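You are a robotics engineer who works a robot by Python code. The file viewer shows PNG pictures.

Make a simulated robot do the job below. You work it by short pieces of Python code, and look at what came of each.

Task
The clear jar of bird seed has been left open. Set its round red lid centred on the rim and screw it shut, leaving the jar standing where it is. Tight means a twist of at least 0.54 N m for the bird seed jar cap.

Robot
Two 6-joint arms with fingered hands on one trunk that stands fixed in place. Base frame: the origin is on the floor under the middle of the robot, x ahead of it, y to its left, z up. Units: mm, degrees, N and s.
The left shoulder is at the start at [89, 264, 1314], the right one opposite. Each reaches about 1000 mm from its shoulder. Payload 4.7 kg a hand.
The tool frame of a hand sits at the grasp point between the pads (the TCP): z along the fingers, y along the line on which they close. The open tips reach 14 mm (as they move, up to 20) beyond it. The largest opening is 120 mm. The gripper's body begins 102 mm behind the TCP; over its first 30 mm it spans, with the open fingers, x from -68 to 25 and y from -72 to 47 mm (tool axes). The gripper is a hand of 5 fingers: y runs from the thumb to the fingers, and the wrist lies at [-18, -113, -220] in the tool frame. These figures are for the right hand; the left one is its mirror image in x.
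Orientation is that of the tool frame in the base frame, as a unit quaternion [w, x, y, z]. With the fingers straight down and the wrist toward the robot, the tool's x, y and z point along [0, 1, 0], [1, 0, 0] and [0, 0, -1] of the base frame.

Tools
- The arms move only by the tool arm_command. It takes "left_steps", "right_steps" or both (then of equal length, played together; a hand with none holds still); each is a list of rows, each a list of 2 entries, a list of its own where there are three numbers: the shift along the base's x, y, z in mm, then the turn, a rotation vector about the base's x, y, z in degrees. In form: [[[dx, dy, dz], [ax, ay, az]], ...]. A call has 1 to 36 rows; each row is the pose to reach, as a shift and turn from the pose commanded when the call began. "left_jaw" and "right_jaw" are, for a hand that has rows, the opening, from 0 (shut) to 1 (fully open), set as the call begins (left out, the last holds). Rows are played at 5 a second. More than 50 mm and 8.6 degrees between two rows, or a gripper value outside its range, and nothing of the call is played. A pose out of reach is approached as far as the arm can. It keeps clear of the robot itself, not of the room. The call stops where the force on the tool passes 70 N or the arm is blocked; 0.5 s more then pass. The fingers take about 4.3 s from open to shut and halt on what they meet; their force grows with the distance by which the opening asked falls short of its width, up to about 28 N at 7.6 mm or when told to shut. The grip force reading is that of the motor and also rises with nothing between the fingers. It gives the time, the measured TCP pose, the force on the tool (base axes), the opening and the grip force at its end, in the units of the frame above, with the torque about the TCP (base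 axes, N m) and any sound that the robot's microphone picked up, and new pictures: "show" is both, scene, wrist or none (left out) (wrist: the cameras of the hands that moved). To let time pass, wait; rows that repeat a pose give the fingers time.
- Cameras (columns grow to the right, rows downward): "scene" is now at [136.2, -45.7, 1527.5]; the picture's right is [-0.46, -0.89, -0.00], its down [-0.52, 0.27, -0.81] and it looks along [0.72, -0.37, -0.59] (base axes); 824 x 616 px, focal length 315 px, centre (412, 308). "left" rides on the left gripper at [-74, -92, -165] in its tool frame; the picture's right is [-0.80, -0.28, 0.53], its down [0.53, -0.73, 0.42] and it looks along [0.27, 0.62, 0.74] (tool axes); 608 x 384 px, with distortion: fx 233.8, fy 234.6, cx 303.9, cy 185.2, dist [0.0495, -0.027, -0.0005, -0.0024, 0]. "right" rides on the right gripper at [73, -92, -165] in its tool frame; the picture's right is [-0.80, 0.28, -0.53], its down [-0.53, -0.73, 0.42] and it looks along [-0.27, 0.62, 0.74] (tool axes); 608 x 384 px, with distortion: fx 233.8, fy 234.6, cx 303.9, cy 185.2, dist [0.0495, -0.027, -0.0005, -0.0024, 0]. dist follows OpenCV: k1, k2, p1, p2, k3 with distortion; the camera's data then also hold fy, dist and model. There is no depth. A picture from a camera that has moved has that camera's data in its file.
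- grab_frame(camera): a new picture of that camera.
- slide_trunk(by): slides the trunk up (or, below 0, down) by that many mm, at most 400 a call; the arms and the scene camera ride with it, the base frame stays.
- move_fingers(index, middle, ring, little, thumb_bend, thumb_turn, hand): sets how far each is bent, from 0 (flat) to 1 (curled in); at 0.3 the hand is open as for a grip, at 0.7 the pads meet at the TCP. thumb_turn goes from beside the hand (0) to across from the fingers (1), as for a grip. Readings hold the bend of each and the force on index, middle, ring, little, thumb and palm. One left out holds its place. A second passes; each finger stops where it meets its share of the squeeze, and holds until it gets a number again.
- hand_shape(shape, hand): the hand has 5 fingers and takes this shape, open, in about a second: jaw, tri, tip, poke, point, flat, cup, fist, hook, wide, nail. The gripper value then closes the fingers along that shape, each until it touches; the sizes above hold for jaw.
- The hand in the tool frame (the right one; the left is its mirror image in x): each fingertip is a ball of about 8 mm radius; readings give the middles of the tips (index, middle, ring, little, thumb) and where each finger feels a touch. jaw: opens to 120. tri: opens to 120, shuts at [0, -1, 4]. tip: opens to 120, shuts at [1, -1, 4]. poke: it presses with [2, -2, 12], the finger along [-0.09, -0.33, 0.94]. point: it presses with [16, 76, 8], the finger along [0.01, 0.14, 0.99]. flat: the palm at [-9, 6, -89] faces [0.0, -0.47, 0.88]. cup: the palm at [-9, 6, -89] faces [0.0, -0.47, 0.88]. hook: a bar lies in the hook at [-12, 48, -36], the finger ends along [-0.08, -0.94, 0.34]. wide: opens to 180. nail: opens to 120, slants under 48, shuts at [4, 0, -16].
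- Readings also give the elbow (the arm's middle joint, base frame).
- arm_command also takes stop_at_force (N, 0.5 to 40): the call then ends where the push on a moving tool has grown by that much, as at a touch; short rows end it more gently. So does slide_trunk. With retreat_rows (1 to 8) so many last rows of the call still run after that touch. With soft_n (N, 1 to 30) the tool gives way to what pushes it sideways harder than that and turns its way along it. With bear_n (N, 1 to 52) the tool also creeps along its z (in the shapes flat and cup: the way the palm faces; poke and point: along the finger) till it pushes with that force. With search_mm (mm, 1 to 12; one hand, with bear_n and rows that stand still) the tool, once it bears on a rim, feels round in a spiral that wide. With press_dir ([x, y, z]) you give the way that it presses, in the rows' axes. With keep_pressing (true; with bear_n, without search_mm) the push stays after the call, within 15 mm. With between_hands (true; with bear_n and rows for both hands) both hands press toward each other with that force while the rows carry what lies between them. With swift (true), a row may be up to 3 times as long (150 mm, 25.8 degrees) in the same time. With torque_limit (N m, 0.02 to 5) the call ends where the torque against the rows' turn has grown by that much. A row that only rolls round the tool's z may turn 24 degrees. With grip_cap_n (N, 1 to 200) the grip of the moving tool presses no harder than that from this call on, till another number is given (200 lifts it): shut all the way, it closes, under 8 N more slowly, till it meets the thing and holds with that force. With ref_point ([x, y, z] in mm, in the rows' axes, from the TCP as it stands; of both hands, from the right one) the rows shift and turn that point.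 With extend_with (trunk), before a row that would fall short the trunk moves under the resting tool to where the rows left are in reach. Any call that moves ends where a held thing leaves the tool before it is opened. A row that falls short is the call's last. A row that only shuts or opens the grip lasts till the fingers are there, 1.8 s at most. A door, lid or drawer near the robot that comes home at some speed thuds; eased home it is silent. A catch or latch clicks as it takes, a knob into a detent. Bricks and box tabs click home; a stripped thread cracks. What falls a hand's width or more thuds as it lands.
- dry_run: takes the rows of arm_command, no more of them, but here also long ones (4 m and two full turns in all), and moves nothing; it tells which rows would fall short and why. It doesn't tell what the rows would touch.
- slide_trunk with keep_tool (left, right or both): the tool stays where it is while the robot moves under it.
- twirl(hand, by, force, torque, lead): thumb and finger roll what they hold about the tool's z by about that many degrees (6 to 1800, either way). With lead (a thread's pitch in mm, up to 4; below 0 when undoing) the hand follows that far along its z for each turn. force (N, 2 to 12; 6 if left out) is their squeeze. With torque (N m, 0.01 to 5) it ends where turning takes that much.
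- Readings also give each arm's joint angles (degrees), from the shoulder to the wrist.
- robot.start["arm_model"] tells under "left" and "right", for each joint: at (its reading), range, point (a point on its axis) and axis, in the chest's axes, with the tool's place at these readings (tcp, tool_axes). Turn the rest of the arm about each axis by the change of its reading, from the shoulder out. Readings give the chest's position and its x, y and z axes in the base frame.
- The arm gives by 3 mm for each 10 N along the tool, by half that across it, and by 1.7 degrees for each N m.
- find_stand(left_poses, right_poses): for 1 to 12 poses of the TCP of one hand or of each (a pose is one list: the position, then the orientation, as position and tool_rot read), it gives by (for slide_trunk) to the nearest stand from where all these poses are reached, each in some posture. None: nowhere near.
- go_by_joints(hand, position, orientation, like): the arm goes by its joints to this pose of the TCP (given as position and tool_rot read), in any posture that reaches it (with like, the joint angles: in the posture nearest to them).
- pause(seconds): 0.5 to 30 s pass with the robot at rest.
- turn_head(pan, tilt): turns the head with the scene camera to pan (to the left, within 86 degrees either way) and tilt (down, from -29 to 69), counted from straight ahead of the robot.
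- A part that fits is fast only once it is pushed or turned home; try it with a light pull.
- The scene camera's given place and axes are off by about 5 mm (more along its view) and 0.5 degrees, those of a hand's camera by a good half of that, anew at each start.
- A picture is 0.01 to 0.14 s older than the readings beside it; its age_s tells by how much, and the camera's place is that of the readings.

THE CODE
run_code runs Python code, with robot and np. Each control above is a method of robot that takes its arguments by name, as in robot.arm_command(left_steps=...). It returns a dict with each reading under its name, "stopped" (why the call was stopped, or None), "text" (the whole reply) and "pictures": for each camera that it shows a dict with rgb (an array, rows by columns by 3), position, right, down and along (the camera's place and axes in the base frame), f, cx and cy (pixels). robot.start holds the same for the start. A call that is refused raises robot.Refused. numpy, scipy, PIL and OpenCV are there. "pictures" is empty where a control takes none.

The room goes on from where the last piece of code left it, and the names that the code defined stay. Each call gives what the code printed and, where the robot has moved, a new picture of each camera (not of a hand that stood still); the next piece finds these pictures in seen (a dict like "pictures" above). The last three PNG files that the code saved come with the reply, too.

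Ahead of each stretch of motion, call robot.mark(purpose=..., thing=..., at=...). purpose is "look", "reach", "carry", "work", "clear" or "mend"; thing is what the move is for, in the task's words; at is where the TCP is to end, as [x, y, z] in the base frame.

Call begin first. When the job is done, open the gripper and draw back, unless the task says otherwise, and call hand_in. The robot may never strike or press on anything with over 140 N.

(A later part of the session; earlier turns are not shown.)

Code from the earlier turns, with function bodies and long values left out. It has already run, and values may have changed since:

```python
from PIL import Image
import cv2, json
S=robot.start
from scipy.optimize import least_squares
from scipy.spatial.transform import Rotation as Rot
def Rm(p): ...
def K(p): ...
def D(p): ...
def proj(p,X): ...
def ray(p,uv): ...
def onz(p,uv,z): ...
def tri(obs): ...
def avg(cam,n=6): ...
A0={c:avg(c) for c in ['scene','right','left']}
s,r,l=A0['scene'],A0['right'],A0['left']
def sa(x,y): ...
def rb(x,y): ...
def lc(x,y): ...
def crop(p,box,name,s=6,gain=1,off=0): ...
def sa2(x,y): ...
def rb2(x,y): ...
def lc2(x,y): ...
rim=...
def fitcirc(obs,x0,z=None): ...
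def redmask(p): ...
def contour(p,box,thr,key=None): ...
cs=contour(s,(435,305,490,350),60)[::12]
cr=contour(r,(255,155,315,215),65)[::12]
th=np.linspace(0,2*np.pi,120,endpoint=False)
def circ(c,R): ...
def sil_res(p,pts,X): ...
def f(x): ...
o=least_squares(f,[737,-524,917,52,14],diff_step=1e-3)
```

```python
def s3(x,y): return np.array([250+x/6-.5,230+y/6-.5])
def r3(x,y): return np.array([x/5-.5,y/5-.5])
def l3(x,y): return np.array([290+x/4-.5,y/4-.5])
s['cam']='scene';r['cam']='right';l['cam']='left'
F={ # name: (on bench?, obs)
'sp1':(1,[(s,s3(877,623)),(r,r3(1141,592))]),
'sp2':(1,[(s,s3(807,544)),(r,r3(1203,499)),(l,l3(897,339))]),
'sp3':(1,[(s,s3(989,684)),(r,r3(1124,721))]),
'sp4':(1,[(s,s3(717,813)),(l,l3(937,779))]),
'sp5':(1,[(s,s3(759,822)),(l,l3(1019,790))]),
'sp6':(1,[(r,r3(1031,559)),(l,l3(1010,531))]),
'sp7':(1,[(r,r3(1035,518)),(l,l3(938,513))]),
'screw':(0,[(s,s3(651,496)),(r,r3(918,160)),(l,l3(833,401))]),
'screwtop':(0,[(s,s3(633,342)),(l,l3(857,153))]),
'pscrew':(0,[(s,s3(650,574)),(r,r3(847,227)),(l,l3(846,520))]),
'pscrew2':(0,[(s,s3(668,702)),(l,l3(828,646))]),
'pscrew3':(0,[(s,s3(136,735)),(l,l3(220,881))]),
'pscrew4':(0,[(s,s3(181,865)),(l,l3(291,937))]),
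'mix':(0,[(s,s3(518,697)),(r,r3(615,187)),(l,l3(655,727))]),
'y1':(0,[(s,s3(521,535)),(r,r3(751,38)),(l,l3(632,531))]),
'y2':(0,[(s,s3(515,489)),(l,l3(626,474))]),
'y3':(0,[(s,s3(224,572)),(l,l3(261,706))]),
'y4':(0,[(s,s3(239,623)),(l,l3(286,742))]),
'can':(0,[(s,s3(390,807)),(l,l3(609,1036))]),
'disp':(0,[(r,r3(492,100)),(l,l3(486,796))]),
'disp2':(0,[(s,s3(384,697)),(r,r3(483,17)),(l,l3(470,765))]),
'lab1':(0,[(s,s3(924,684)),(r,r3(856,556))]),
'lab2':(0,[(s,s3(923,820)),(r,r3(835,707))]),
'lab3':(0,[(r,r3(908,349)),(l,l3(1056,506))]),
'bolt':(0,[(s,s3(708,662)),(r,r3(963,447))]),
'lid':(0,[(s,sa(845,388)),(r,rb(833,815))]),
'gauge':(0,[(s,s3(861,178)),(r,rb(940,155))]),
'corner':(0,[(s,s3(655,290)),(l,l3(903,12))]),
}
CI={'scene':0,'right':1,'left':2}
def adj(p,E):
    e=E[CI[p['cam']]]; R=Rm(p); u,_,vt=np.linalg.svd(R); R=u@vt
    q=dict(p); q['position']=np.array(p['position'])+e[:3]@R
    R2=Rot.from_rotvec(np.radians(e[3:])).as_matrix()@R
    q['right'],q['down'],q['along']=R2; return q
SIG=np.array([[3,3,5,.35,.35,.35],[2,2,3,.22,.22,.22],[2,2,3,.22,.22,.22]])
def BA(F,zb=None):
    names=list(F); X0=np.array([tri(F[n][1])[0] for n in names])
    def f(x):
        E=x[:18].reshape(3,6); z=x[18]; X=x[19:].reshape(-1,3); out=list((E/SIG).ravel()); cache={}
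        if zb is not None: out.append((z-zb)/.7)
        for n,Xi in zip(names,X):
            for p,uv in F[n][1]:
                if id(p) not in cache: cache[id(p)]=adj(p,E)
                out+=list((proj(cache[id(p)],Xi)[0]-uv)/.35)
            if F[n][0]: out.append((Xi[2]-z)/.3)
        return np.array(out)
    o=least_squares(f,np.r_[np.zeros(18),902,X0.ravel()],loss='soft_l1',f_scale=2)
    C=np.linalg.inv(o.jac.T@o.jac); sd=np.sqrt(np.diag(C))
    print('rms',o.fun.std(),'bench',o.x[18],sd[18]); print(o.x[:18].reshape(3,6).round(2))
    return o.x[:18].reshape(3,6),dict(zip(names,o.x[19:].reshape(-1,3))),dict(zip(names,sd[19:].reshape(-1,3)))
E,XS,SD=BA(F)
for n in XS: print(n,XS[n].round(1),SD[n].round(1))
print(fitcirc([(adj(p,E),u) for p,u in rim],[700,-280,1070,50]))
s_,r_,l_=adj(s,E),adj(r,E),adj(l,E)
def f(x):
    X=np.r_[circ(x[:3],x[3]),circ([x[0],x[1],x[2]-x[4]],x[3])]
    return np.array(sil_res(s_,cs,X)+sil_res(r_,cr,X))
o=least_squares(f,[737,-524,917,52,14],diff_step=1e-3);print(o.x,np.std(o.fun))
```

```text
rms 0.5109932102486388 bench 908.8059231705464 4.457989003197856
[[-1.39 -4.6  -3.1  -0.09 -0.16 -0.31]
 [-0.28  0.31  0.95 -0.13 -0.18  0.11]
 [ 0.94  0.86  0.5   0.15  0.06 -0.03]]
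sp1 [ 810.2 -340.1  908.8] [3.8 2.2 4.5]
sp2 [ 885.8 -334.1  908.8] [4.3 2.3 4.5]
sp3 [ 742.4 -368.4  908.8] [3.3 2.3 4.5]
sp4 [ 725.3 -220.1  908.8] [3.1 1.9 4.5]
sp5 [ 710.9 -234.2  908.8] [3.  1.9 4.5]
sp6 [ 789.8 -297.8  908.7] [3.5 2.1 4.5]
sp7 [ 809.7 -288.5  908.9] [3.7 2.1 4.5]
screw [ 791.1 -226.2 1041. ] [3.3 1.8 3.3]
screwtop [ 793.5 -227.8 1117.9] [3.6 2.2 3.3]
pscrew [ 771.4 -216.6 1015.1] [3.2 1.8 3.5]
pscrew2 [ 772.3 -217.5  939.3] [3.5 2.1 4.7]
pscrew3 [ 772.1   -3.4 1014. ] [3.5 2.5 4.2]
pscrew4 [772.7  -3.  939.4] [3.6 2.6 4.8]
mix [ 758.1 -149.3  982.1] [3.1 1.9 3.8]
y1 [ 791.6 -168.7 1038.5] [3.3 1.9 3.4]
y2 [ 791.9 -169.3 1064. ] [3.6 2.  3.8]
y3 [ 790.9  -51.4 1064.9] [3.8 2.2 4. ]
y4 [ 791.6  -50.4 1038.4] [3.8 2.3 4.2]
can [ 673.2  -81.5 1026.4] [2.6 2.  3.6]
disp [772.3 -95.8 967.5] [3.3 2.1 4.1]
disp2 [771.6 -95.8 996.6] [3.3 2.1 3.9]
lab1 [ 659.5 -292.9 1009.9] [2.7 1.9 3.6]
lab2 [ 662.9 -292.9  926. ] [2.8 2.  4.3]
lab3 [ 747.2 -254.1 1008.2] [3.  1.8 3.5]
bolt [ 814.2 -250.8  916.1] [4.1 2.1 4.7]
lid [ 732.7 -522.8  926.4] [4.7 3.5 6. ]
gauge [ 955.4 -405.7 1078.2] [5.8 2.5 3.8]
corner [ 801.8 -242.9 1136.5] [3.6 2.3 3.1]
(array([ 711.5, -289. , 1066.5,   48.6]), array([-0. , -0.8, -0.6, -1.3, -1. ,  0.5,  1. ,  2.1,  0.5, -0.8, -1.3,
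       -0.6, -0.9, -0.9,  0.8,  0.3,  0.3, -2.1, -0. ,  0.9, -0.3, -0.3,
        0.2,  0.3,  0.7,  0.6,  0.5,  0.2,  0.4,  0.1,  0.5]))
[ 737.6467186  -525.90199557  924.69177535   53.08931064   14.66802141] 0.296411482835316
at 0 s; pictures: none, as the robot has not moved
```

```python
AM=S['arm_model']; CH=np.array(S['chest position']); CA=np.array(S['chest axes']).T
def fk(h,q,dz=0,pts=False):
    m=AM[h]; R=np.eye(3); t=np.zeros(3); P_=[]
    for i in range(7):
        p=np.array(m['point'][i]); P_.append(R@p+t)
        if i==2: continue
        a=np.array(m['axis'][i]); a/=np.linalg.norm(a)
        Ri=Rot.from_rotvec(a*np.radians(q[i]-m['at'][i])).as_matrix()
        t=t+R@(p-Ri@p); R=R@Ri
    pos=CA@(R@np.array(m['tcp'])+t)+CH+[0,0,dz]; RR=CA@R@np.array(m['tool_axes']).T
    if pts: return np.array(P_)@CA.T+CH+[0,0,dz]
    return pos,RR
for h in ['left','right']: print(fk(h,S[h+'_joint angles'])[0],S[h+'_position'])
IDX=[0,1,3,4,5,6]
def ik(h,pos,R,q0,dz=0,lim=False):
    rg=np.array(AM[h]['range'])[IDX]
    def full(x): q=np.zeros(7); q[IDX]=x; return q
    def f(x):
        p,RR=fk(h,full(x),dz); return np.r_[p-pos,300*Rot.from_matrix(RR@R.T).as_rotvec()]
    x0=np.array(q0,float)[IDX]
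    o=least_squares(f,np.clip(x0,rg[:,0]+.01,rg[:,1]-.01),bounds=(rg[:,0],rg[:,1]),max_nfev=60) if lim else least_squares(f,x0,method='lm',max_nfev=300)
    return full(o.x),np.linalg.norm(o.fun),np.min(np.minimum(o.x-rg[:,0],rg[:,1]-o.x))
R0=np.array([[0,1,0],[1,0,0],[0,0,-1.]]).T
def Rz(a): return Rot.from_euler('z',a,degrees=True).as_matrix()
JAR=np.array([711.5,-289,1066.5]); LID=np.array([737.6,-525.9,924.7])
np.set_printoptions(suppress=True,linewidth=160)
for dz in [0,150]:
  for name,pos in [('jar',JAR+[0,0,8]),('lid',LID)]:
    print(name,dz)
    for rng in [range(0,101,25),range(0,-271,-30)]:
        q=S['right_joint angles']
        for a in rng:
            if name=='lid' and a<-60: break
            q,e,m=ik('right',pos,Rz(a)@R0,q,dz); print(a,q.round(),round(e,1),round(m),fk('right',q,dz,True)[3].round())
```

```text
[ 705.08470892    3.82441525 1149.15141515] [709.2, 0.6, 1146.8]
[ 496.80720403 -487.43813413 1169.92702589] [502.8, -490.8, 1167.6]
jar 0
0 [  43.   23.    0.  105.   20. -109.   17.] 0.0 6 [ 400. -389. 1047.]
25 [  43.   29.    0.  100.   41. -102.   -0.] 0.0 13 [ 396. -430. 1065.]
50 [  46.   32.    0.   91.   58. -101.  -23.] 0.0 14 [ 405. -444. 1088.]
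75 [  51.   31.    0.   78.   68. -107.  -48.] 0.0 8 [ 428. -434. 1115.]
100 [  57.   29.    0.   64.   70. -118.  -73.] 0.0 -3 [ 456. -406. 1147.]
0 [  43.   23.    0.  105.   20. -109.   17.] 0.0 6 [ 400. -389. 1047.]
-30 [  46.   14.    0.  104.   -7. -118.   32.] 0.0 -3 [ 413. -324. 1040.]
-60 [  50.    8.    0.   96.  -28. -126.   48.] 0.0 -11 [ 430. -274. 1054.]
-90 [  55.    7.    0.   83.  -37. -135.   71.] 0.0 -20 [ 452. -254. 1087.]
-120 [  62.    9.    0.   66.  -29. -145.  103.] 0.0 -30 [ 477. -256. 1133.]
-150 [  68.   13.    0.   49.   -4. -149.  146.] 0.0 -34 [ 497. -270. 1183.]
-180 [  72.   17.    0.   37.   24. -145.  190.] 0.0 -30 [ 507. -293. 1220.]
-210 [  70.   22.    0.   39.   49. -138.  229.] 0.0 -57 [ 501. -331. 1216.]
-240 [  63.   26.    0.   53.   66. -127.  265.] 0.0 -93 [ 478. -377. 1176.]
-270 [  54.   30.    0.   70.   71. -113.  297.] 0.0 -125 [ 445. -419. 1133.]
lid 0
0 [ 31.  42.   0.  77.  40. -73.   1.] 0.0 42 [ 309. -527. 1055.]
25 [ 35.  44.   0.  67.  59. -74. -31.] 0.0 41 [ 326. -535. 1080.]
50 [ 43.  44.   0.  49.  69. -83. -64.] 0.0 32 [ 368. -522. 1117.]
75 [  62.   41.    0.   10.   63.  -91. -105.] 2.3 8 [ 449. -476. 1219.]
100 [  64.   40.    0.   10.   56. -101. -125.] 32.5 8 [ 458. -462. 1225.]
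0 [ 31.  42.   0.  77.  40. -73.   1.] 0.0 42 [ 309. -527. 1055.]
-30 [ 32.  36.   0.  82.  16. -83.  32.] 0.0 32 [ 322. -494. 1035.]
-60 [ 37.  30.   0.  78.  -3. -96.  56.] 0.0 19 [ 357. -448. 1034.]
jar 150
0 [ 31.  16.   0.  99.  13. -92.  11.] 0.0 23 [ 327. -361. 1119.]
25 [ 32.  22.   0.  94.  33. -88. -10.] 0.0 27 [ 333. -401. 1137.]
50 [ 35.  25.   0.  84.  51. -89. -35.] 0.0 26 [ 354. -419. 1163.]
75 [ 41.  26.   0.  72.  61. -97. -61.] 0.0 18 [ 388. -413. 1195.]
100 [  49.   24.    0.   56.   61. -108.  -87.] 0.0 7 [ 427. -390. 1233.]
0 [ 31.  16.   0.  99.  13. -92.  11.] 0.0 23 [ 327. -361. 1119.]
-30 [ 33.   8.   0.  98. -12. -99.  32.] 0.0 16 [ 337. -302. 1114.]
-60 [  38.    3.    0.   90.  -30. -109.   55.] 0.0 6 [ 361. -259. 1132.]
-90 [  45.    3.    0.   76.  -35. -120.   82.] 0.0 -5 [ 399. -244. 1168.]
-120 [  53.    5.    0.   58.  -25. -130.  115.] 0.0 -15 [ 441. -248. 1220.]
-150 [  61.    9.    0.   39.   -3. -132.  151.] 0.0 -17 [ 476. -260. 1281.]
-180 [  70.   14.    0.   17.   18. -123.  182.] 0.0 -10 [ 502. -274. 1348.]
-210 [  77.   18.    0.   -3.   33. -109.  205.] 0.0 -33 [ 514. -289. 1408.]
-240 [ 84.  22.   0. -24.  45. -91. 220.] 0.0 -48 [ 518. -299. 1469.]
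-270 [ 90.  25.   0. -43.  58. -71. 230.] 0.0 -58 [ 515. -303. 1522.]
lid 150
0 [ 28.  34.   0.  60.  37. -55.  -9.] 0.0 57 [ 303. -483. 1161.]
25 [ 34.  36.   0.  46.  59. -59. -48.] 0.0 44 [ 334. -491. 1194.]
50 [ 51.  36.   0.  10.  70. -67. -93.] 4.2 8 [ 420. -466. 1283.]
75 [  52.   36.    0.   10.   66.  -78. -112.] 38.6 8 [ 427. -462. 1292.]
100 [  54.   35.    0.   10.   57.  -87. -130.] 67.0 8 [ 437. -451. 1300.]
0 [ 28.  34.   0.  60.  37. -55.  -9.] 0.0 57 [ 303. -483. 1161.]
-30 [ 28.  29.   0.  66.  10. -63.  30.] 0.0 52 [ 304. -452. 1142.]
-60 [ 33.  24.   0.  61.  -9. -76.  61.] 0.0 39 [ 339. -413. 1147.]
at 0 s; pictures: none, as the robot has not moved
```

```python
def RL(al,be,flip=False,roll=0):
    z=np.array([np.cos(np.radians(al))*np.cos(np.radians(be)),np.sin(np.radians(al))*np.cos(np.radians(be)),-np.sin(np.radians(be))])
    y=np.array([-np.sin(np.radians(al)),np.cos(np.radians(al)),0])*(-1 if flip else 1)
    return np.c_[np.cross(y,z),y,z]@Rz(roll)
def segd(a,b,c,d):
    t=np.linspace(0,1,25)[:,None]; A=a+(b-a)*t; B=c+(d-c)*t
    return np.linalg.norm(A[:,None]-B[None],axis=2).min()
def caps(h,q,dz):
    P_=fk(h,q,dz,True); p,R=fk(h,q,dz); m=np.array([1 if h=='right' else -1,1,1])
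    T=lambda v:p+R@(np.array(v)*m)
    return [('up',P_[1],P_[3],55),('fore',P_[3],P_[5],48),('wr',P_[5],T([-18,-50,-135]),42),('cam',T([73,-92,-165]),T([0,-90,-185]),22),('palm',T([-18,-50,-135]),T([-20,35,-85]),40),('thumb',T([0,-45,-110]),T([0,-69,0]),12)]
def clear(ql,qr,dz):
    return min((round(segd(a[1],a[2],b[1],b[2])-a[3]-b[3]),a[0],b[0]) for a in caps('left',ql,dz) for b in caps('right',qr,dz))
def ikpath(h,q,p0,Ra,p1,Rb,dz0,dz1,n=8):
    rv=Rot.from_matrix(Rb@Ra.T).as_rotvec()
    for t in np.linspace(0,1,n+1)[1:]:
        q,e,m=ik(h,p0+(p1-p0)*t,Rot.from_rotvec(rv*t).as_matrix()@Ra,q,dz0+(dz1-dz0)*t)
    return q,e,m
for dz in [0,60,110,155]:
    qs={}
    for rng in [range(0,131,5),range(0,-101,-5)]:
        q=S['right_joint angles']
        for a in rng:
            q,e,m=ik('right',JAR+[-6,3,10],Rz(a)@R0,q,dz)
            if e<.5 and m>1: qs[a]=q
    print('dz',dz,'right range',min(qs),max(qs))
    for al,be,fl,zg in [(-35,0,0,1000),(-35,15,0,1000),(-35,30,0,990),(-42,20,0,1000),(-42,30,0,990),(-15,10,1,965),(-20,20,1,965)]:
        q,e,m=ikpath('left',S['left_joint angles'],np.array(S['left_position']),R0,np.array([707,-286,zg]),RL(al,be,fl),0,dz)
        print('  ',al,be,fl,q.round(),round(e,1),round(m),[clear(q,qs[a],dz) for a in (min(qs),0,40)])
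```

```text
dz 0 right range -10 90
   -35 0 0 [  31.  -44.    0.   46. -132.  -40.  189.] 0.0 -21 [(34, 'cam', 'fore'), (51, 'cam', 'fore'), (53, 'thumb', 'thumb')]
   -35 15 0 [  30.  -47.    0.   55. -106.  -39.  152.] 0.0 -24 [(12, 'cam', 'fore'), (27, 'cam', 'fore'), (45, 'thumb', 'thumb')]
   -35 30 0 [ 37. -47.   0.  56. -85. -51. 128.] 0.0 -24 [(-10, 'fore', 'fore'), (10, 'fore', 'fore'), (42, 'thumb', 'thumb')]
   -42 20 0 [ 27. -47.   0.  63. -87. -32. 127.] 0.0 -24 [(19, 'cam', 'fore'), (30, 'thumb', 'thumb'), (45, 'thumb', 'thumb')]
   -42 30 0 [ 32. -47.   0.  62. -77. -43. 115.] 0.0 -24 [(14, 'cam', 'fore'), (25, 'palm', 'thumb'), (47, 'thumb', 'thumb')]
   -15 10 1 [  28.  -35.    0.   69.   34.  -36. -147.] 0.0 -12 [(27, 'palm', 'thumb'), (27, 'palm', 'thumb'), (37, 'palm', 'thumb')]
   -20 20 1 [  33.  -33.    0.   70.   27.  -48. -131.] 0.0 -10 [(10, 'palm', 'thumb'), (11, 'palm', 'thumb'), (26, 'palm', 'thumb')]
dz 60 right range -35 95
   -35 0 0 [  40.  -39.    0.   27. -133.  -50.  203.] 0.0 -31 [(12, 'fore', 'up'), (54, 'thumb', 'thumb'), (53, 'thumb', 'thumb')]
   -35 15 0 [  33.  -43.    0.   44. -113.  -41.  167.] 0.0 -20 [(-14, 'fore', 'fore'), (36, 'thumb', 'thumb'), (45, 'thumb', 'thumb')]
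   -35 30 0 [ 37. -44.   0.  46. -90. -49. 140.] 0.0 -21 [(-40, 'fore', 'fore'), (16, 'fore', 'fore'), (42, 'thumb', 'thumb')]
   -42 20 0 [ 28. -44.   0.  54. -98. -32. 144.] 0.0 -21 [(-4, 'fore', 'fore'), (30, 'thumb', 'thumb'), (45, 'thumb', 'thumb')]
   -42 30 0 [ 32. -44.   0.  54. -84. -40. 127.] 0.0 -21 [(-21, 'fore', 'fore'), (25, 'palm', 'thumb'), (47, 'thumb', 'thumb')]
   -15 10 1 [  28.  -33.    0.   60.   47.  -30. -160.] 0.0 -10 [(33, 'palm', 'thumb'), (27, 'palm', 'thumb'), (37, 'palm', 'thumb')]
   -20 20 1 [  32.  -31.    0.   62.   35.  -41. -140.] 0.0 -8 [(12, 'palm', 'thumb'), (11, 'palm', 'thumb'), (26, 'palm', 'thumb')]
dz 110 right range -55 100
   -35 0 0 [  48.  -36.    0.   10. -133.  -57.  214.] 15.5 -42 [(6, 'fore', 'up'), (45, 'thumb', 'thumb'), (45, 'thumb', 'thumb')]
   -35 15 0 [  40.  -39.    0.   28. -117.  -47.  182.] 0.0 -16 [(-19, 'fore', 'up'), (36, 'thumb', 'thumb'), (45, 'thumb', 'thumb')]
   -35 30 0 [ 42. -41.   0.  34. -94. -49. 153.] 0.0 -18 [(-44, 'fore', 'fore'), (20, 'palm', 'thumb'), (42, 'thumb', 'thumb')]
   -42 20 0 [  31.  -40.    0.   43. -107.  -33.  160.] 0.0 -17 [(-9, 'fore', 'fore'), (30, 'thumb', 'thumb'), (45, 'thumb', 'thumb')]
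   -42 30 0 [ 34. -41.   0.  44. -90. -39. 140.] 0.0 -18 [(-27, 'fore', 'fore'), (25, 'palm', 'thumb'), (47, 'thumb', 'thumb')]
   -15 10 1 [  30.  -30.    0.   49.   65.  -25. -177.] 0.0 -7 [(44, 'palm', 'thumb'), (27, 'palm', 'thumb'), (37, 'palm', 'thumb')]
   -20 20 1 [  33.  -29.    0.   53.   44.  -35. -149.] 0.0 -6 [(21, 'palm', 'thumb'), (11, 'palm', 'thumb'), (26, 'palm', 'thumb')]
dz 155 right range -70 110
   -35 0 0 [  45.  -35.    0.   10. -136.  -55.  217.] 37.1 -45 [(15, 'fore', 'up'), (32, 'thumb', 'thumb'), (33, 'thumb', 'thumb')]
   -35 15 0 [  49.  -37.    0.   10. -118.  -52.  197.] 11.9 -25 [(-12, 'fore', 'up'), (32, 'thumb', 'thumb'), (42, 'thumb', 'thumb')]
   -35 30 0 [ 55. -37.   0.  10. -96. -52. 175.] 3.9 -14 [(-41, 'fore', 'fore'), (21, 'palm', 'thumb'), (42, 'thumb', 'thumb')]
   -42 20 0 [  39.  -37.    0.   28. -115.  -38.  178.] 0.0 -14 [(1, 'fore', 'up'), (30, 'thumb', 'thumb'), (45, 'thumb', 'thumb')]
   -42 30 0 [ 40. -37.   0.  30. -98. -40. 157.] 0.0 -14 [(-17, 'fore', 'fore'), (25, 'palm', 'thumb'), (47, 'thumb', 'thumb')]
   -15 10 1 [  35.  -27.    0.   35.   93.  -22. -203.] 0.0 -31 [(56, 'palm', 'thumb'), (27, 'palm', 'thumb'), (37, 'palm', 'thumb')]
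   -20 20 1 [  36.  -27.    0.   41.   59.  -29. -163.] 0.0 -4 [(33, 'palm', 'thumb'), (11, 'palm', 'thumb'), (26, 'palm', 'thumb')]
at 0 s; pictures: none, as the robot has not moved
```

```python
canobs=[(l_,[l3(*a) for a in [(352,1035),(380,935),(450,872),(560,850),(680,873),(770,945),(828,1040),(835,1130),(790,1230),(700,1285),(600,1293),(480,1250),(400,1170)]]),
        (s_,[s3(*a) for a in [(205,850),(230,785),(300,732),(400,713),(480,738),(512,795),(490,865),(420,918),(320,935),(240,910)]])]
print('can',fitcirc(canobs,[665,-75,1026,55]))
rng_=np.random.default_rng(0)
def allsol(h,pos,R,dz,n=14):
    rg=np.array(AM[h]['range']); out=[]
    for i in range(n):
        q,e,m=ik(h,pos,R,rng_.uniform(rg[:,0],rg[:,1]),dz,lim=True)
        if e<.5 and not any(np.abs(q-o).max()<2 for o in out): out.append(q)
    return out
import time
t=time.time()
for dz in [-400,-300,-200,-100,0]:
    print('dz',dz)
    q=np.array([-30,140,0,105,90,-50,60.])
    for a in [50,0,-50,-100,-150]:
        q,e,m=ik('right',JAR+[-6,3,10],Rz(a)@R0,q,dz); print('  R',a,q.round(),round(e,1),round(m),fk('right',q,dz,True)[3].round())
for dz in [-400,-300,-200,-100,0,100,155]:
    print('dz',dz)
    for al,be,fl,zg in [(-45,20,0,1000),(-60,20,0,1000),(-25,20,1,960),(-30,20,1,960)]:
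        q,e,m=ikpath('left',S['left_joint angles'],np.array(S['left_position']),R0,np.array([704,-284,zg]),RL(al,be,fl),0,dz,5)
        print('  L',al,be,fl,q.round(),round(e,1),round(m))
print(time.time()-t)
```

```text
can (array([ 675.7,  -70.7, 1024.1,   55.3]), array([-0.1,  0.4,  0.4, -0.7,  0.5, -0.9, -0.3, -0.3,  0.2,  0.2,  0.2,  0.2, -0.8, -1. ,  0.5,  1.9,  0.3, -0.9, -0.6,  2.3,  3. , -0.1, -1.8]))
dz -400
  R 50 [-39. 177.   0.  47. 214. -79. -64.] 0.0 -50 [ 333. -317. 1229.]
  R 0 [-26. 182.   0.  68. 189. -51.  -9.] 0.0 -35 [ 267. -268. 1279.]
  R -50 [-29. 191.   0.  60. 163. -67.  53.] 0.0 -44 [ 294. -202. 1257.]
  R -100 [ -54.  195.    0.   10.  156. -118.   87.] 8.9 -48 [ 417. -211. 1128.]
  R -150 [ -57.  193.    0.   10.  169. -136.  136.] 72.0 -46 [ 425. -234. 1118.]
dz -300
  R 50 [-38. 177.   0.  66.  38.  64. 105.] 0.0 -30 [ 328. -316. 1333.]
  R 0 [-27. 183.   0.  83.  13.  34. 167.] 0.0 -36 [ 276. -262. 1374.]
  R -50 [-30. 194.   0.  77. -18.  51. 240.] 0.0 -68 [ 297. -187. 1352.]
  R -100 [-46. 198.   0.  45. -19.  95. 279.] 0.0 -107 [ 381. -181. 1271.]
  R -150 [-64. 195.   0.  10.  -7. 133. 319.] 36.2 -147 [ 447. -234. 1172.]
dz -200
  R 50 [-42. 179.   0.  77.  46.  53.  93.] 0.0 -32 [ 349. -313. 1415.]
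  R 0 [-32. 185.   0.  93.  27.  21. 153.] 0.0 -38 [ 308. -253. 1452.]
  R -50 [-34. 197.   0.  87. -20.  38. 247.] 0.0 -75 [ 322. -169. 1429.]
  R -100 [-47. 200.   0.  60. -17.  81. 285.] 0.0 -113 [ 386. -163. 1359.]
  R -150 [-71. 197.   0.  10.  -4. 129. 323.] 11.2 -151 [ 463. -234. 1219.]
dz -100
  R 50 [-49. 181.   0.  83.  58.  47.  79.] 0.0 -34 [ 384. -307. 1477.]
  R 0 [-41. 188.   0.  98.  69.  13. 113.] 0.0 -41 [ 354. -240. 1513.]
  R -50 [-41. 200.   0.  92. 156. -26.  76.] 0.0 -53 [ 359. -153. 1488.]
  R -100 [-52. 203.   0.  66. 164. -70. 110.] 0.0 -56 [ 406. -150. 1423.]
  R -150 [ -74.  199.    0.   21.  178. -117.  146.] 0.0 -52 [ 467. -224. 1295.]
dz 0
  R 50 [-59. 184.   0.  84.  71.  44.  65.] 0.0 -37 [ 423. -299. 1521.]
  R 0 [-51. 192.   0.  99. 118.  15.  66.] 0.0 -45 [ 403. -227. 1553.]
  R -50 [-50. 204.   0.  93. 146. -17.  91.] 0.0 -57 [ 399. -141. 1529.]
  R -100 [-60. 206.   0.  68. 164. -62. 115.] 0.0 -59 [ 430. -144. 1469.]
  R -150 [ -80.  201.    0.   25.  180. -107.  149.] 0.0 -54 [ 472. -219. 1354.]
dz -400
  L -45 20 0 [ 78. -35.   0.  79. -42. -83. 100.] 0.0 -12
  L -60 20 0 [ 75. -30.   0.  85. -23. -81.  89.] 0.0 -7
  L -25 20 1 [ 75. -20.   0.  82.  29. -77. -88.] 0.0 3
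  L -30 20 1 [ 75. -18.   0.  80.  36. -77. -91.] 0.0 5
dz -300
  L -45 20 0 [ 60. -44.   0.  82. -53. -69.  96.] 0.0 -21
  L -60 20 0 [ 59. -39.   0.  88. -30. -69.  81.] 0.0 -16
  L -25 20 1 [ 62. -26.   0.  85.  25. -74. -98.] 0.0 -3
  L -30 20 1 [  63.  -23.    0.   83.   32.  -75. -101.] 0.0 0
dz -200
  L -45 20 0 [ 43. -50.   0.  81. -61. -52.  95.] 0.0 -27
  L -60 20 0 [ 43. -44.   0.  87. -33. -54.  74.] 0.0 -21
  L -25 20 1 [  49.  -30.    0.   84.   24.  -69. -110.] 0.0 -7
  L -30 20 1 [  51.  -27.    0.   82.   31.  -71. -113.] 0.0 -4
dz -100
  L -45 20 0 [ 30. -52.   0.  76. -68. -38. 101.] 0.0 -29
  L -60 20 0 [ 31. -46.   0.  83. -32. -40.  70.] 0.0 -23
  L -25 20 1 [  40.  -32.    0.   79.   26.  -61. -122.] 0.0 -9
  L -30 20 1 [  42.  -29.    0.   77.   33.  -64. -125.] 0.0 -6
dz 0
  L -45 20 0 [ 25. -48.   0.  66. -80. -29. 118.] 0.0 -25
  L -60 20 0 [ 25. -43.   0.  73. -32. -27.  72.] 0.0 -20
  L -25 20 1 [  34.  -30.    0.   69.   33.  -52. -135.] 0.0 -7
  L -30 20 1 [  37.  -28.    0.   67.   39.  -55. -138.] 0.0 -5
dz 100
  L -45 20 0 [  27.  -41.    0.   50. -102.  -27.  150.] 0.0 -18
  L -60 20 0 [ 25. -37.   0.  59. -48. -14.  94.] 0.0 -14
  L -25 20 1 [  34.  -27.    0.   53.   48.  -40. -151.] 0.0 -4
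  L -30 20 1 [  37.  -25.    0.   51.   53.  -45. -155.] 0.0 -2
dz 155
  L -45 20 0 [  33.  -37.    0.   35. -115.  -32.  173.] 0.0 -14
  L -60 20 0 [ 28. -34.   0.  47. -89. -10. 141.] 0.0 -11
  L -25 20 1 [  38.  -25.    0.   39.   64.  -34. -167.] 0.0 -2
  L -30 20 1 [  41.  -23.    0.   35.   68.  -38. -171.] 0.0 0
1.383565902709961
at 0 s; pictures: none, as the robot has not moved
```

```python
def quat(R):
    x,y,z,w=Rot.from_matrix(R).as_quat(); return [float(w),float(x),float(y),float(z)]
def pose(p,R): return [float(a) for a in p]+quat(R)
CAN=np.array([675.7,-70.7])
for al,be,fl,zg,back in [(-25,22,1,950,8),(-28,22,1,950,8),(-31,22,1,950,8),(-34,22,1,950,8),(-38,22,1,950,8),(-31,25,1,950,15),(-60,20,0,1000,15),(-75,20,0,1000,20)]:
    R=RL(al,be,fl); p=np.array([JAR[0]-back*np.cos(np.radians(al)),JAR[1]-back*np.sin(np.radians(al)),zg])
    cam=p+R@[-74,-92,-165]; cb=cam-R@np.array([.27,.62,.74])*12
    q,e,m=ikpath('left',S['left_joint angles'],np.array(S['left_position']),R0,p+[-4,3,2],R,0,155,5)
    o=robot.find_stand(left_poses=[pose(p,R)])
    print(al,be,fl,q.round(1),'cam',cb.round(),round(np.linalg.norm(cb[:2]-CAN)-55.3),'wrist',(p+R@[18,-113,-220]).round(),o['text'])
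print(robot.find_stand(right_poses=[pose(JAR+[0,0,10],Rz(a)@R0) for a in (90,30,0,-60)]+[pose(LID,R0)])['text'])
```

```text
-25 22 1 [  37.5  -24.6    0.    38.9   61.2  -34.1 -164.1] cam [ 574. -115.  944.] 56 wrist [ 573. -100. 1049.] by: None
-28 22 1 [  39.2  -23.5    0.    36.9   64.   -36.8 -166.4] cam [ 583. -108.  944.] 44 wrist [ 583.  -93. 1049.] by: -600.0
-31 22 1 [  41.2  -22.3    0.    34.2   67.   -39.3 -169. ] cam [ 593. -102.  944.] 33 wrist [ 594.  -86. 1049.] by: -500.0
-34 22 1 [  43.7  -21.2    0.    30.7   70.5  -41.8 -172.1] cam [603. -96. 944.] 22 wrist [ 605.  -81. 1049.] by: -500.0
-38 22 1 [  48.1  -19.6    0.    23.6   76.5  -44.6 -177.8] cam [617. -89. 944.] 6 wrist [ 619.  -74. 1049.] by: -500.0
-31 25 1 [  39.5  -22.8    0.    38.8   59.1  -41.7 -160.3] cam [587. -98. 953.] 38 wrist [ 592.  -86. 1059.] by: -500.0
-60 20 0 [ 25.2 -33.9   0.   51.2 -74.4  -8.9 123.8] cam [ 549. -207. 1132.] 131 wrist [ 500. -148. 1058.] by: None
-75 20 0 [ 28.2 -27.8   0.   52.9  29.8 -14.6  22.5] cam [ 575. -163. 1132.] 82 wrist [ 542.  -93. 1058.] by: None
by: 100.0
at 0 s; pictures: scene
```

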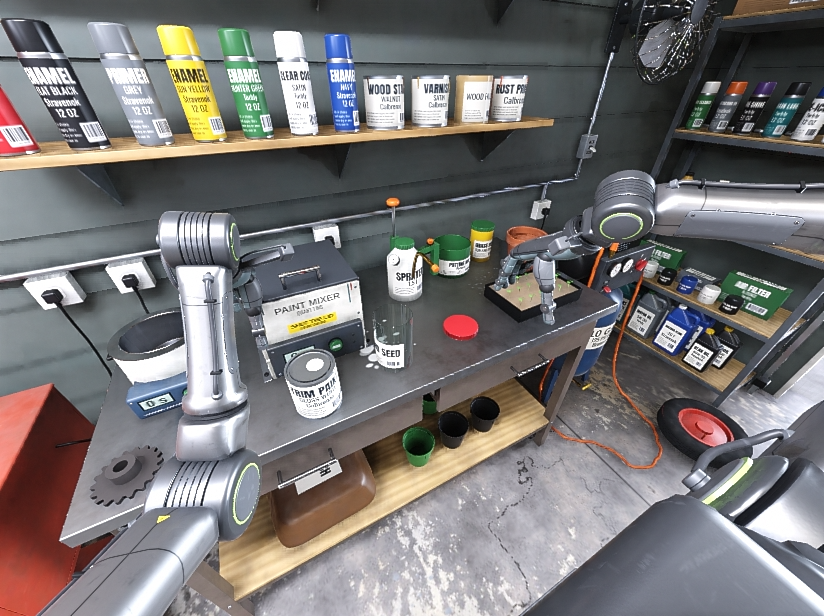

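```python
def q2R(q): return Rot.from_quat([q[1],q[2],q[3],q[0]]).as_matrix()
def row(p0,Ra,p,R): return [[float(a) for a in np.array(p)-p0],[float(a) for a in np.degrees(Rot.from_matrix(R@Ra.T).as_rotvec())]]
pL0=np.array(S['left_position']);RL0=q2R(S['left_tool_rot']);pR0=np.array(S['right_position']);RR0=q2R(S['right_tool_rot'])
for al,be,dy in [(-34,22,0),(-34,22,30),(-34,22,60),(-34,22,90),(-34,22,120)]:
    R=RL(al,be,1); p=np.array([705,-284.5+dy,950])
    q,e,m=ikpath('left',S['left_joint angles'],pL0,R0,p+[-4,3,2],R,0,0,5)
    o=robot.dry_run(left_steps=[row(pL0,RL0,p,R)]); print(q.round(1),o['text'],'\n',robot.find_stand(left_poses=[pose(p,R)])['text'],'\n')
print(o.keys())
```

```text
[  38.6  -25.7    0.    65.2   42.5  -58.8 -138.4] left hand would fall short: row 1 (row 1: the arm would meet the robot's body; short by 335.0 mm and 130.0 degrees; the last pose is in reach with the trunk moved by -500.0 mm; with extend_with the robot looks for a place from which the rows are in reach)
left fingertips at the last pose, as now bent (base frame): [[667.0, -341.0, 943.0], [674.0, -345.0, 961.0], [676.0, -348.0, 981.0], [666.0, -338.0, 1006.0], [745.0, -228.0, 950.0]] 
 by: -500.0 

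[  36.3  -23.9    0.    69.9   43.3  -62.4 -137.8] left hand would fall short: row 1 (row 1: the arm would meet the robot's body; short by 310.0 mm and 130.0 degrees; the last pose is in reach with the trunk moved by -400.0 mm; with extend_with the robot looks for a place from which the rows are in reach)
left fingertips at the last pose, as now bent (base frame): [[667.0, -311.0, 943.0], [674.0, -315.0, 961.0], [676.0, -318.0, 981.0], [666.0, -308.0, 1006.0], [745.0, -198.0, 950.0]] 
 by: -400.0 

[  34.5  -21.9    0.    73.9   44.6  -65.5 -137.2] left hand would fall short: row 1 (row 1: the arm would meet the robot's body; short by 287.0 mm and 129.0 degrees; the last pose is in reach with the trunk moved by -350.0 mm; with extend_with the robot looks for a place from which the rows are in reach)
left fingertips at the last pose, as now bent (base frame): [[667.0, -281.0, 943.0], [674.0, -285.0, 961.0], [676.0, -288.0, 981.0], [666.0, -278.0, 1006.0], [745.0, -168.0, 950.0]] 
 by: -400.0 

[  33.   -19.6    0.    77.4   46.3  -68.1 -136.5] left hand would fall short: row 1 (row 1: the arm would meet the robot's body; short by 266.0 mm and 129.0 degrees; the last pose is in reach with the trunk moved by -300.0 mm; with extend_with the robot looks for a place from which the rows are in reach)
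left fingertips at the last pose, as now bent (base frame): [[667.0, -251.0, 943.0], [674.0, -255.0, 961.0], [676.0, -258.0, 981.0], [666.0, -248.0, 1006.0], [745.0, -138.0, 950.0]] 
 by: -300.0 

[  31.7  -17.1    0.    80.5   48.4  -70.4 -135.8] left hand would fall short: row 1 (row 1: the arm would meet the robot's body; short by 245.0 mm and 128.0 degrees; the last pose is in reach with the trunk moved by -250.0 mm; with extend_with the robot looks for a place from which the rows are in reach)
left fingertips at the last pose, as now bent (base frame): [[667.0, -221.0, 943.0], [674.0, -225.0, 961.0], [676.0, -228.0, 981.0], [666.0, -218.0, 1006.0], [745.0, -108.0, 950.0]] 
 by: -300.0 

dict_keys(['stopped', 'text', 'left hand would fall short', 'left fingertips at the last pose, as now bent (base frame)', 'pictures'])
at 0 s; pictures: scene
```

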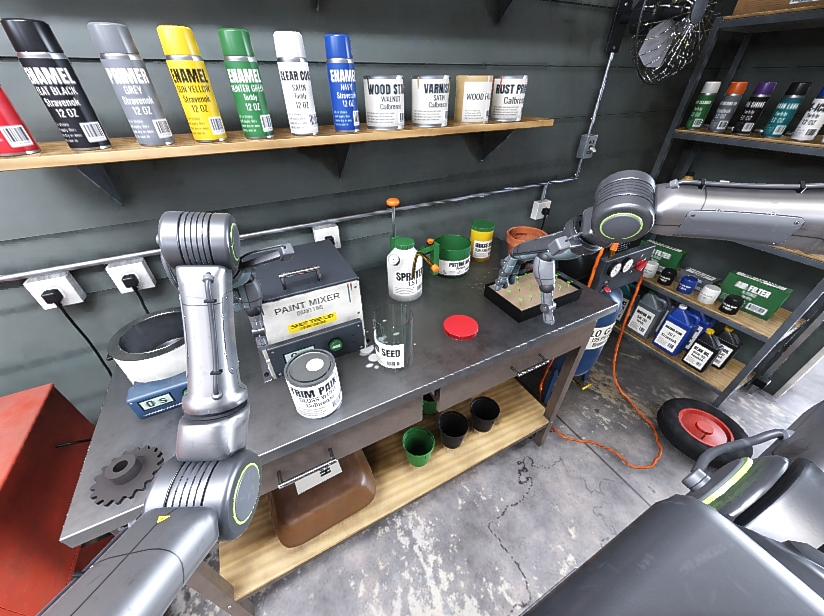

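```python
for dz in [100,150]:
    d=np.array([0,0,-dz])
    W=[(pR0+d,RR0),(LID+[0,0,80]+d,R0),(LID+d,R0),(LID+[0,0,170]+d,Rz(20)@R0)]+[(JAR+[0,0,12]+d,Rz(a)@R0) for a in (80,90,100,105,60,0,-40,-50,-60,-70,-80)]
    print(dz,robot.dry_run(right_steps=[row(pR0,RR0,p,R) for p,R in W])['text'])
```

```text
100 right hand would fall short: row 14, 15 (row 14: joint 5 at its end (1 is at the shoulder); short by 1.0 mm and 10.0 degrees; the last pose is in reach with the trunk moved by 100.0 mm; with extend_with the robot looks for a place from which the rows are in reach)
right fingertips at the last pose, as now bent (base frame): [[727.0, -355.0, 976.0], [707.0, -358.0, 975.0], [687.0, -362.0, 980.0], [669.0, -364.0, 1002.0], [696.0, -221.0, 977.0]]
150 right hand would fall short: row 15 (row 15: joint 5 at its end (1 is at the shoulder); short by 1.0 mm and 4.0 degrees; the last pose is in reach with the trunk moved by 50.0 mm; with extend_with the robot looks for a place from which the rows are in reach)
right fingertips at the last pose, as now bent (base frame): [[727.0, -355.0, 926.0], [707.0, -358.0, 925.0], [687.0, -362.0, 930.0], [669.0, -364.0, 952.0], [696.0, -221.0, 927.0]]
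at 0 s; pictures: scene
```

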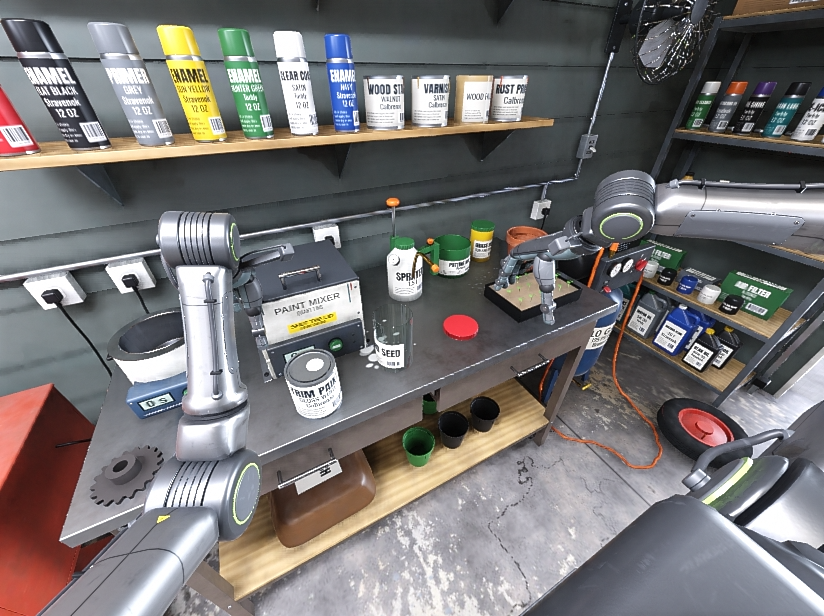

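```python
def show(o,h='right'):
    print('stopped:',o['stopped'],'t',o.get('time'))
    for k,v in o.items():
        if k in('text','pictures','stopped','time','chest axes','head pan, tilt') or k.startswith('left_' if h=='right' else 'right_'): continue
        print('  ',k,v)
    if h+'_tool_rot' in o: print('   rotvec vs R0',np.degrees(Rot.from_matrix(q2R(o[h+'_tool_rot'])@R0.T).as_rotvec()).round(2))
robot.mark(purpose='reach',thing='round red lid',at=[738,-526,925])
o=robot.slide_trunk(by=150,keep_tool='right'); show(o)
o=robot.hand_shape(shape='tri',hand='right'); show(o); print(o['left_position'])
```

```text
stopped: None t 2.8
   right_position [500.2, -491.8, 1167.2]
   right_tool_rot [-0.003, 0.706, 0.708, 0.0]
   right_ft_force [-1.0, 0.1, 0.2]
   right_wrist_torque [-0.02, -0.02, -0.04]
   right_width 119.8
   right_grasp_force 0.0
   right_shape jaw
   right_bend [0.3, 0.3, 0.3, 0.3, 0.3, 0.97]
   right_finger forces [0.0, 0.0, 0.0, 0.0, 0.0, 0.0]
   right_fingertips [[7.0, 68.3, 4.2], [-12.7, 68.4, 5.8], [-33.0, 69.1, 0.2], [-51.2, 66.1, -21.4], [0.1, -69.6, 2.5]]
   right_joint angles [1.2, 73.9, 0.0, 127.9, 55.3, -71.2, 38.9]
   right_elbow [109.2, -674.9, 1337.2]
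   trunk travel left (down, up) [-930.0, 10.0]
   chest position [6.9, -4.5, 1453.5]
   rotvec vs R0 [0.24 0.24 0.16]
stopped: None t 3.7
   right_position [500.3, -491.8, 1167.7]
   right_tool_rot [-0.002, 0.707, 0.707, 0.0]
   right_ft_force [0.1, 0.5, 0.2]
   right_wrist_torque [0.02, -0.02, 0.0]
   right_width 118.7
   right_grasp_force 0.1
   right_shape tri
   right_bend [0.31, 0.3, 0.92, 0.93, 0.31, 0.97]
   right_finger forces [0.0, 0.0, 0.0, 0.0, 0.0, 0.0]
   right_fingertips [[9.7, 67.9, 3.6], [-10.2, 67.8, 4.7], [-30.1, -8.6, -60.7], [-43.1, -11.1, -66.9], [0.6, -68.5, 1.7]]
   right_joint angles [1.3, 73.9, 0.0, 128.0, 55.2, -71.3, 39.0]
   right_elbow [109.2, -674.9, 1337.2]
   trunk travel left (down, up) [-930.0, 10.0]
   chest position [7.0, -4.5, 1453.5]
   rotvec vs R0 [0.16 0.16 0.  ]
[709.9, -0.3, 1295.6]
at 4 s; pictures: scene, left
```

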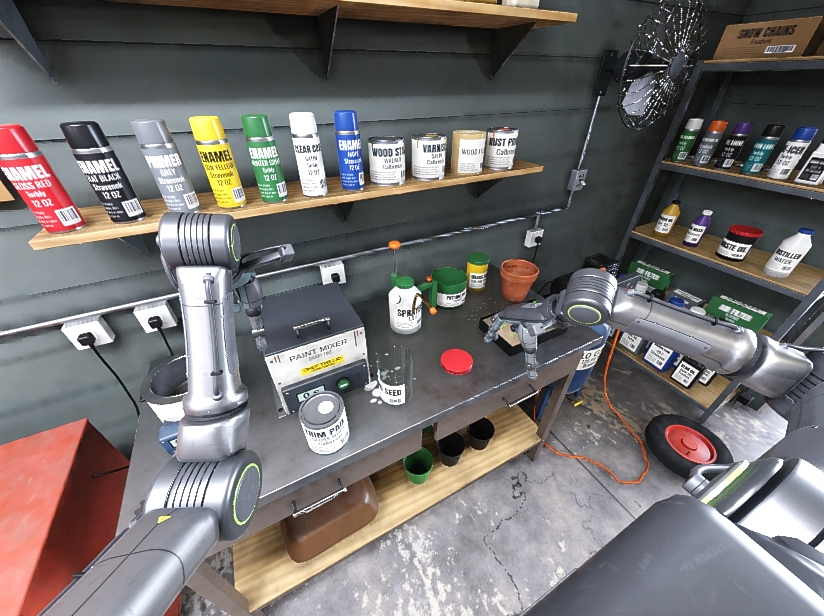

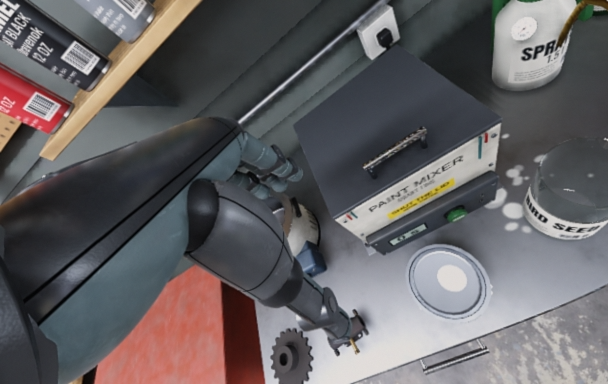

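```python
def cur(o): return np.array(o['right_position'],float),q2R(o['right_tool_rot'])
def ease(n):
    t=np.arange(1,n+1)/n; return t*t*(3-2*t)
def line(p0,Ra,p1,Rb,n):
    rv=Rot.from_matrix(Rb@Ra.T).as_rotvec()
    return [row(p0,Ra,p0+(np.array(p1)-p0)*t,Rot.from_rotvec(rv*t).as_matrix()@Ra) for t in ease(n)]
s1=avg('scene');s1['cam']='scene'; l1=avg('left');l1['cam']='left'
p0,Ra=cur(o)
rows=line(p0,Ra,[736,-525,985],R0,13)
print(robot.dry_run(right_steps=rows)['text'])
o=robot.arm_command(right_steps=rows,right_jaw=1.0); show(o)
r1=avg('right');r1['cam']='right'
crop(r1,(0,0,608,384),'a.png',2)
crop(l1,(430,90,608,270),'b.png',6)
crop(s1,(330,310,490,420),'c.png',7)
```

```text
every row is in reach
right fingertips at the last pose, as now bent (base frame): [[803.0, -514.0, 982.0], [803.0, -534.0, 981.0], [726.0, -554.0, 1046.0], [724.0, -567.0, 1053.0], [666.0, -524.0, 984.0]]
stopped: None t 6.9
   right_position [737.1, -523.7, 983.5]
   right_tool_rot [-0.003, 0.706, 0.708, 0.0]
   right_ft_force [-0.6, -0.4, 0.0]
   right_wrist_torque [0.03, -0.01, 0.01]
   right_width 118.7
   right_grasp_force 0.0
   right_shape tri
   right_bend [0.31, 0.3, 0.95, 0.96, 0.31, 0.97]
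   right_finger forces [0.0, 0.0, 0.0, 0.0, 0.1, 0.1]
   right_fingertips [[9.7, 67.9, 3.6], [-10.2, 67.8, 4.7], [-30.6, -8.4, -66.1], [-42.8, -10.1, -73.9], [0.6, -68.5, 1.7]]
   right_joint angles [27.5, 36.8, 0.0, 71.4, 37.1, -64.2, -3.4]
   right_elbow [293.9, -506.3, 1172.6]
   right joints allow a turn about the tool's z of [120.0, -60.0]
   trunk travel left (down, up) [-930.0, 10.0]
   chest position [6.6, -3.5, 1453.3]
   rotvec vs R0 [0.24 0.24 0.16]
at 7 s; pictures: scene, right, a.png, b.png, c.png
```

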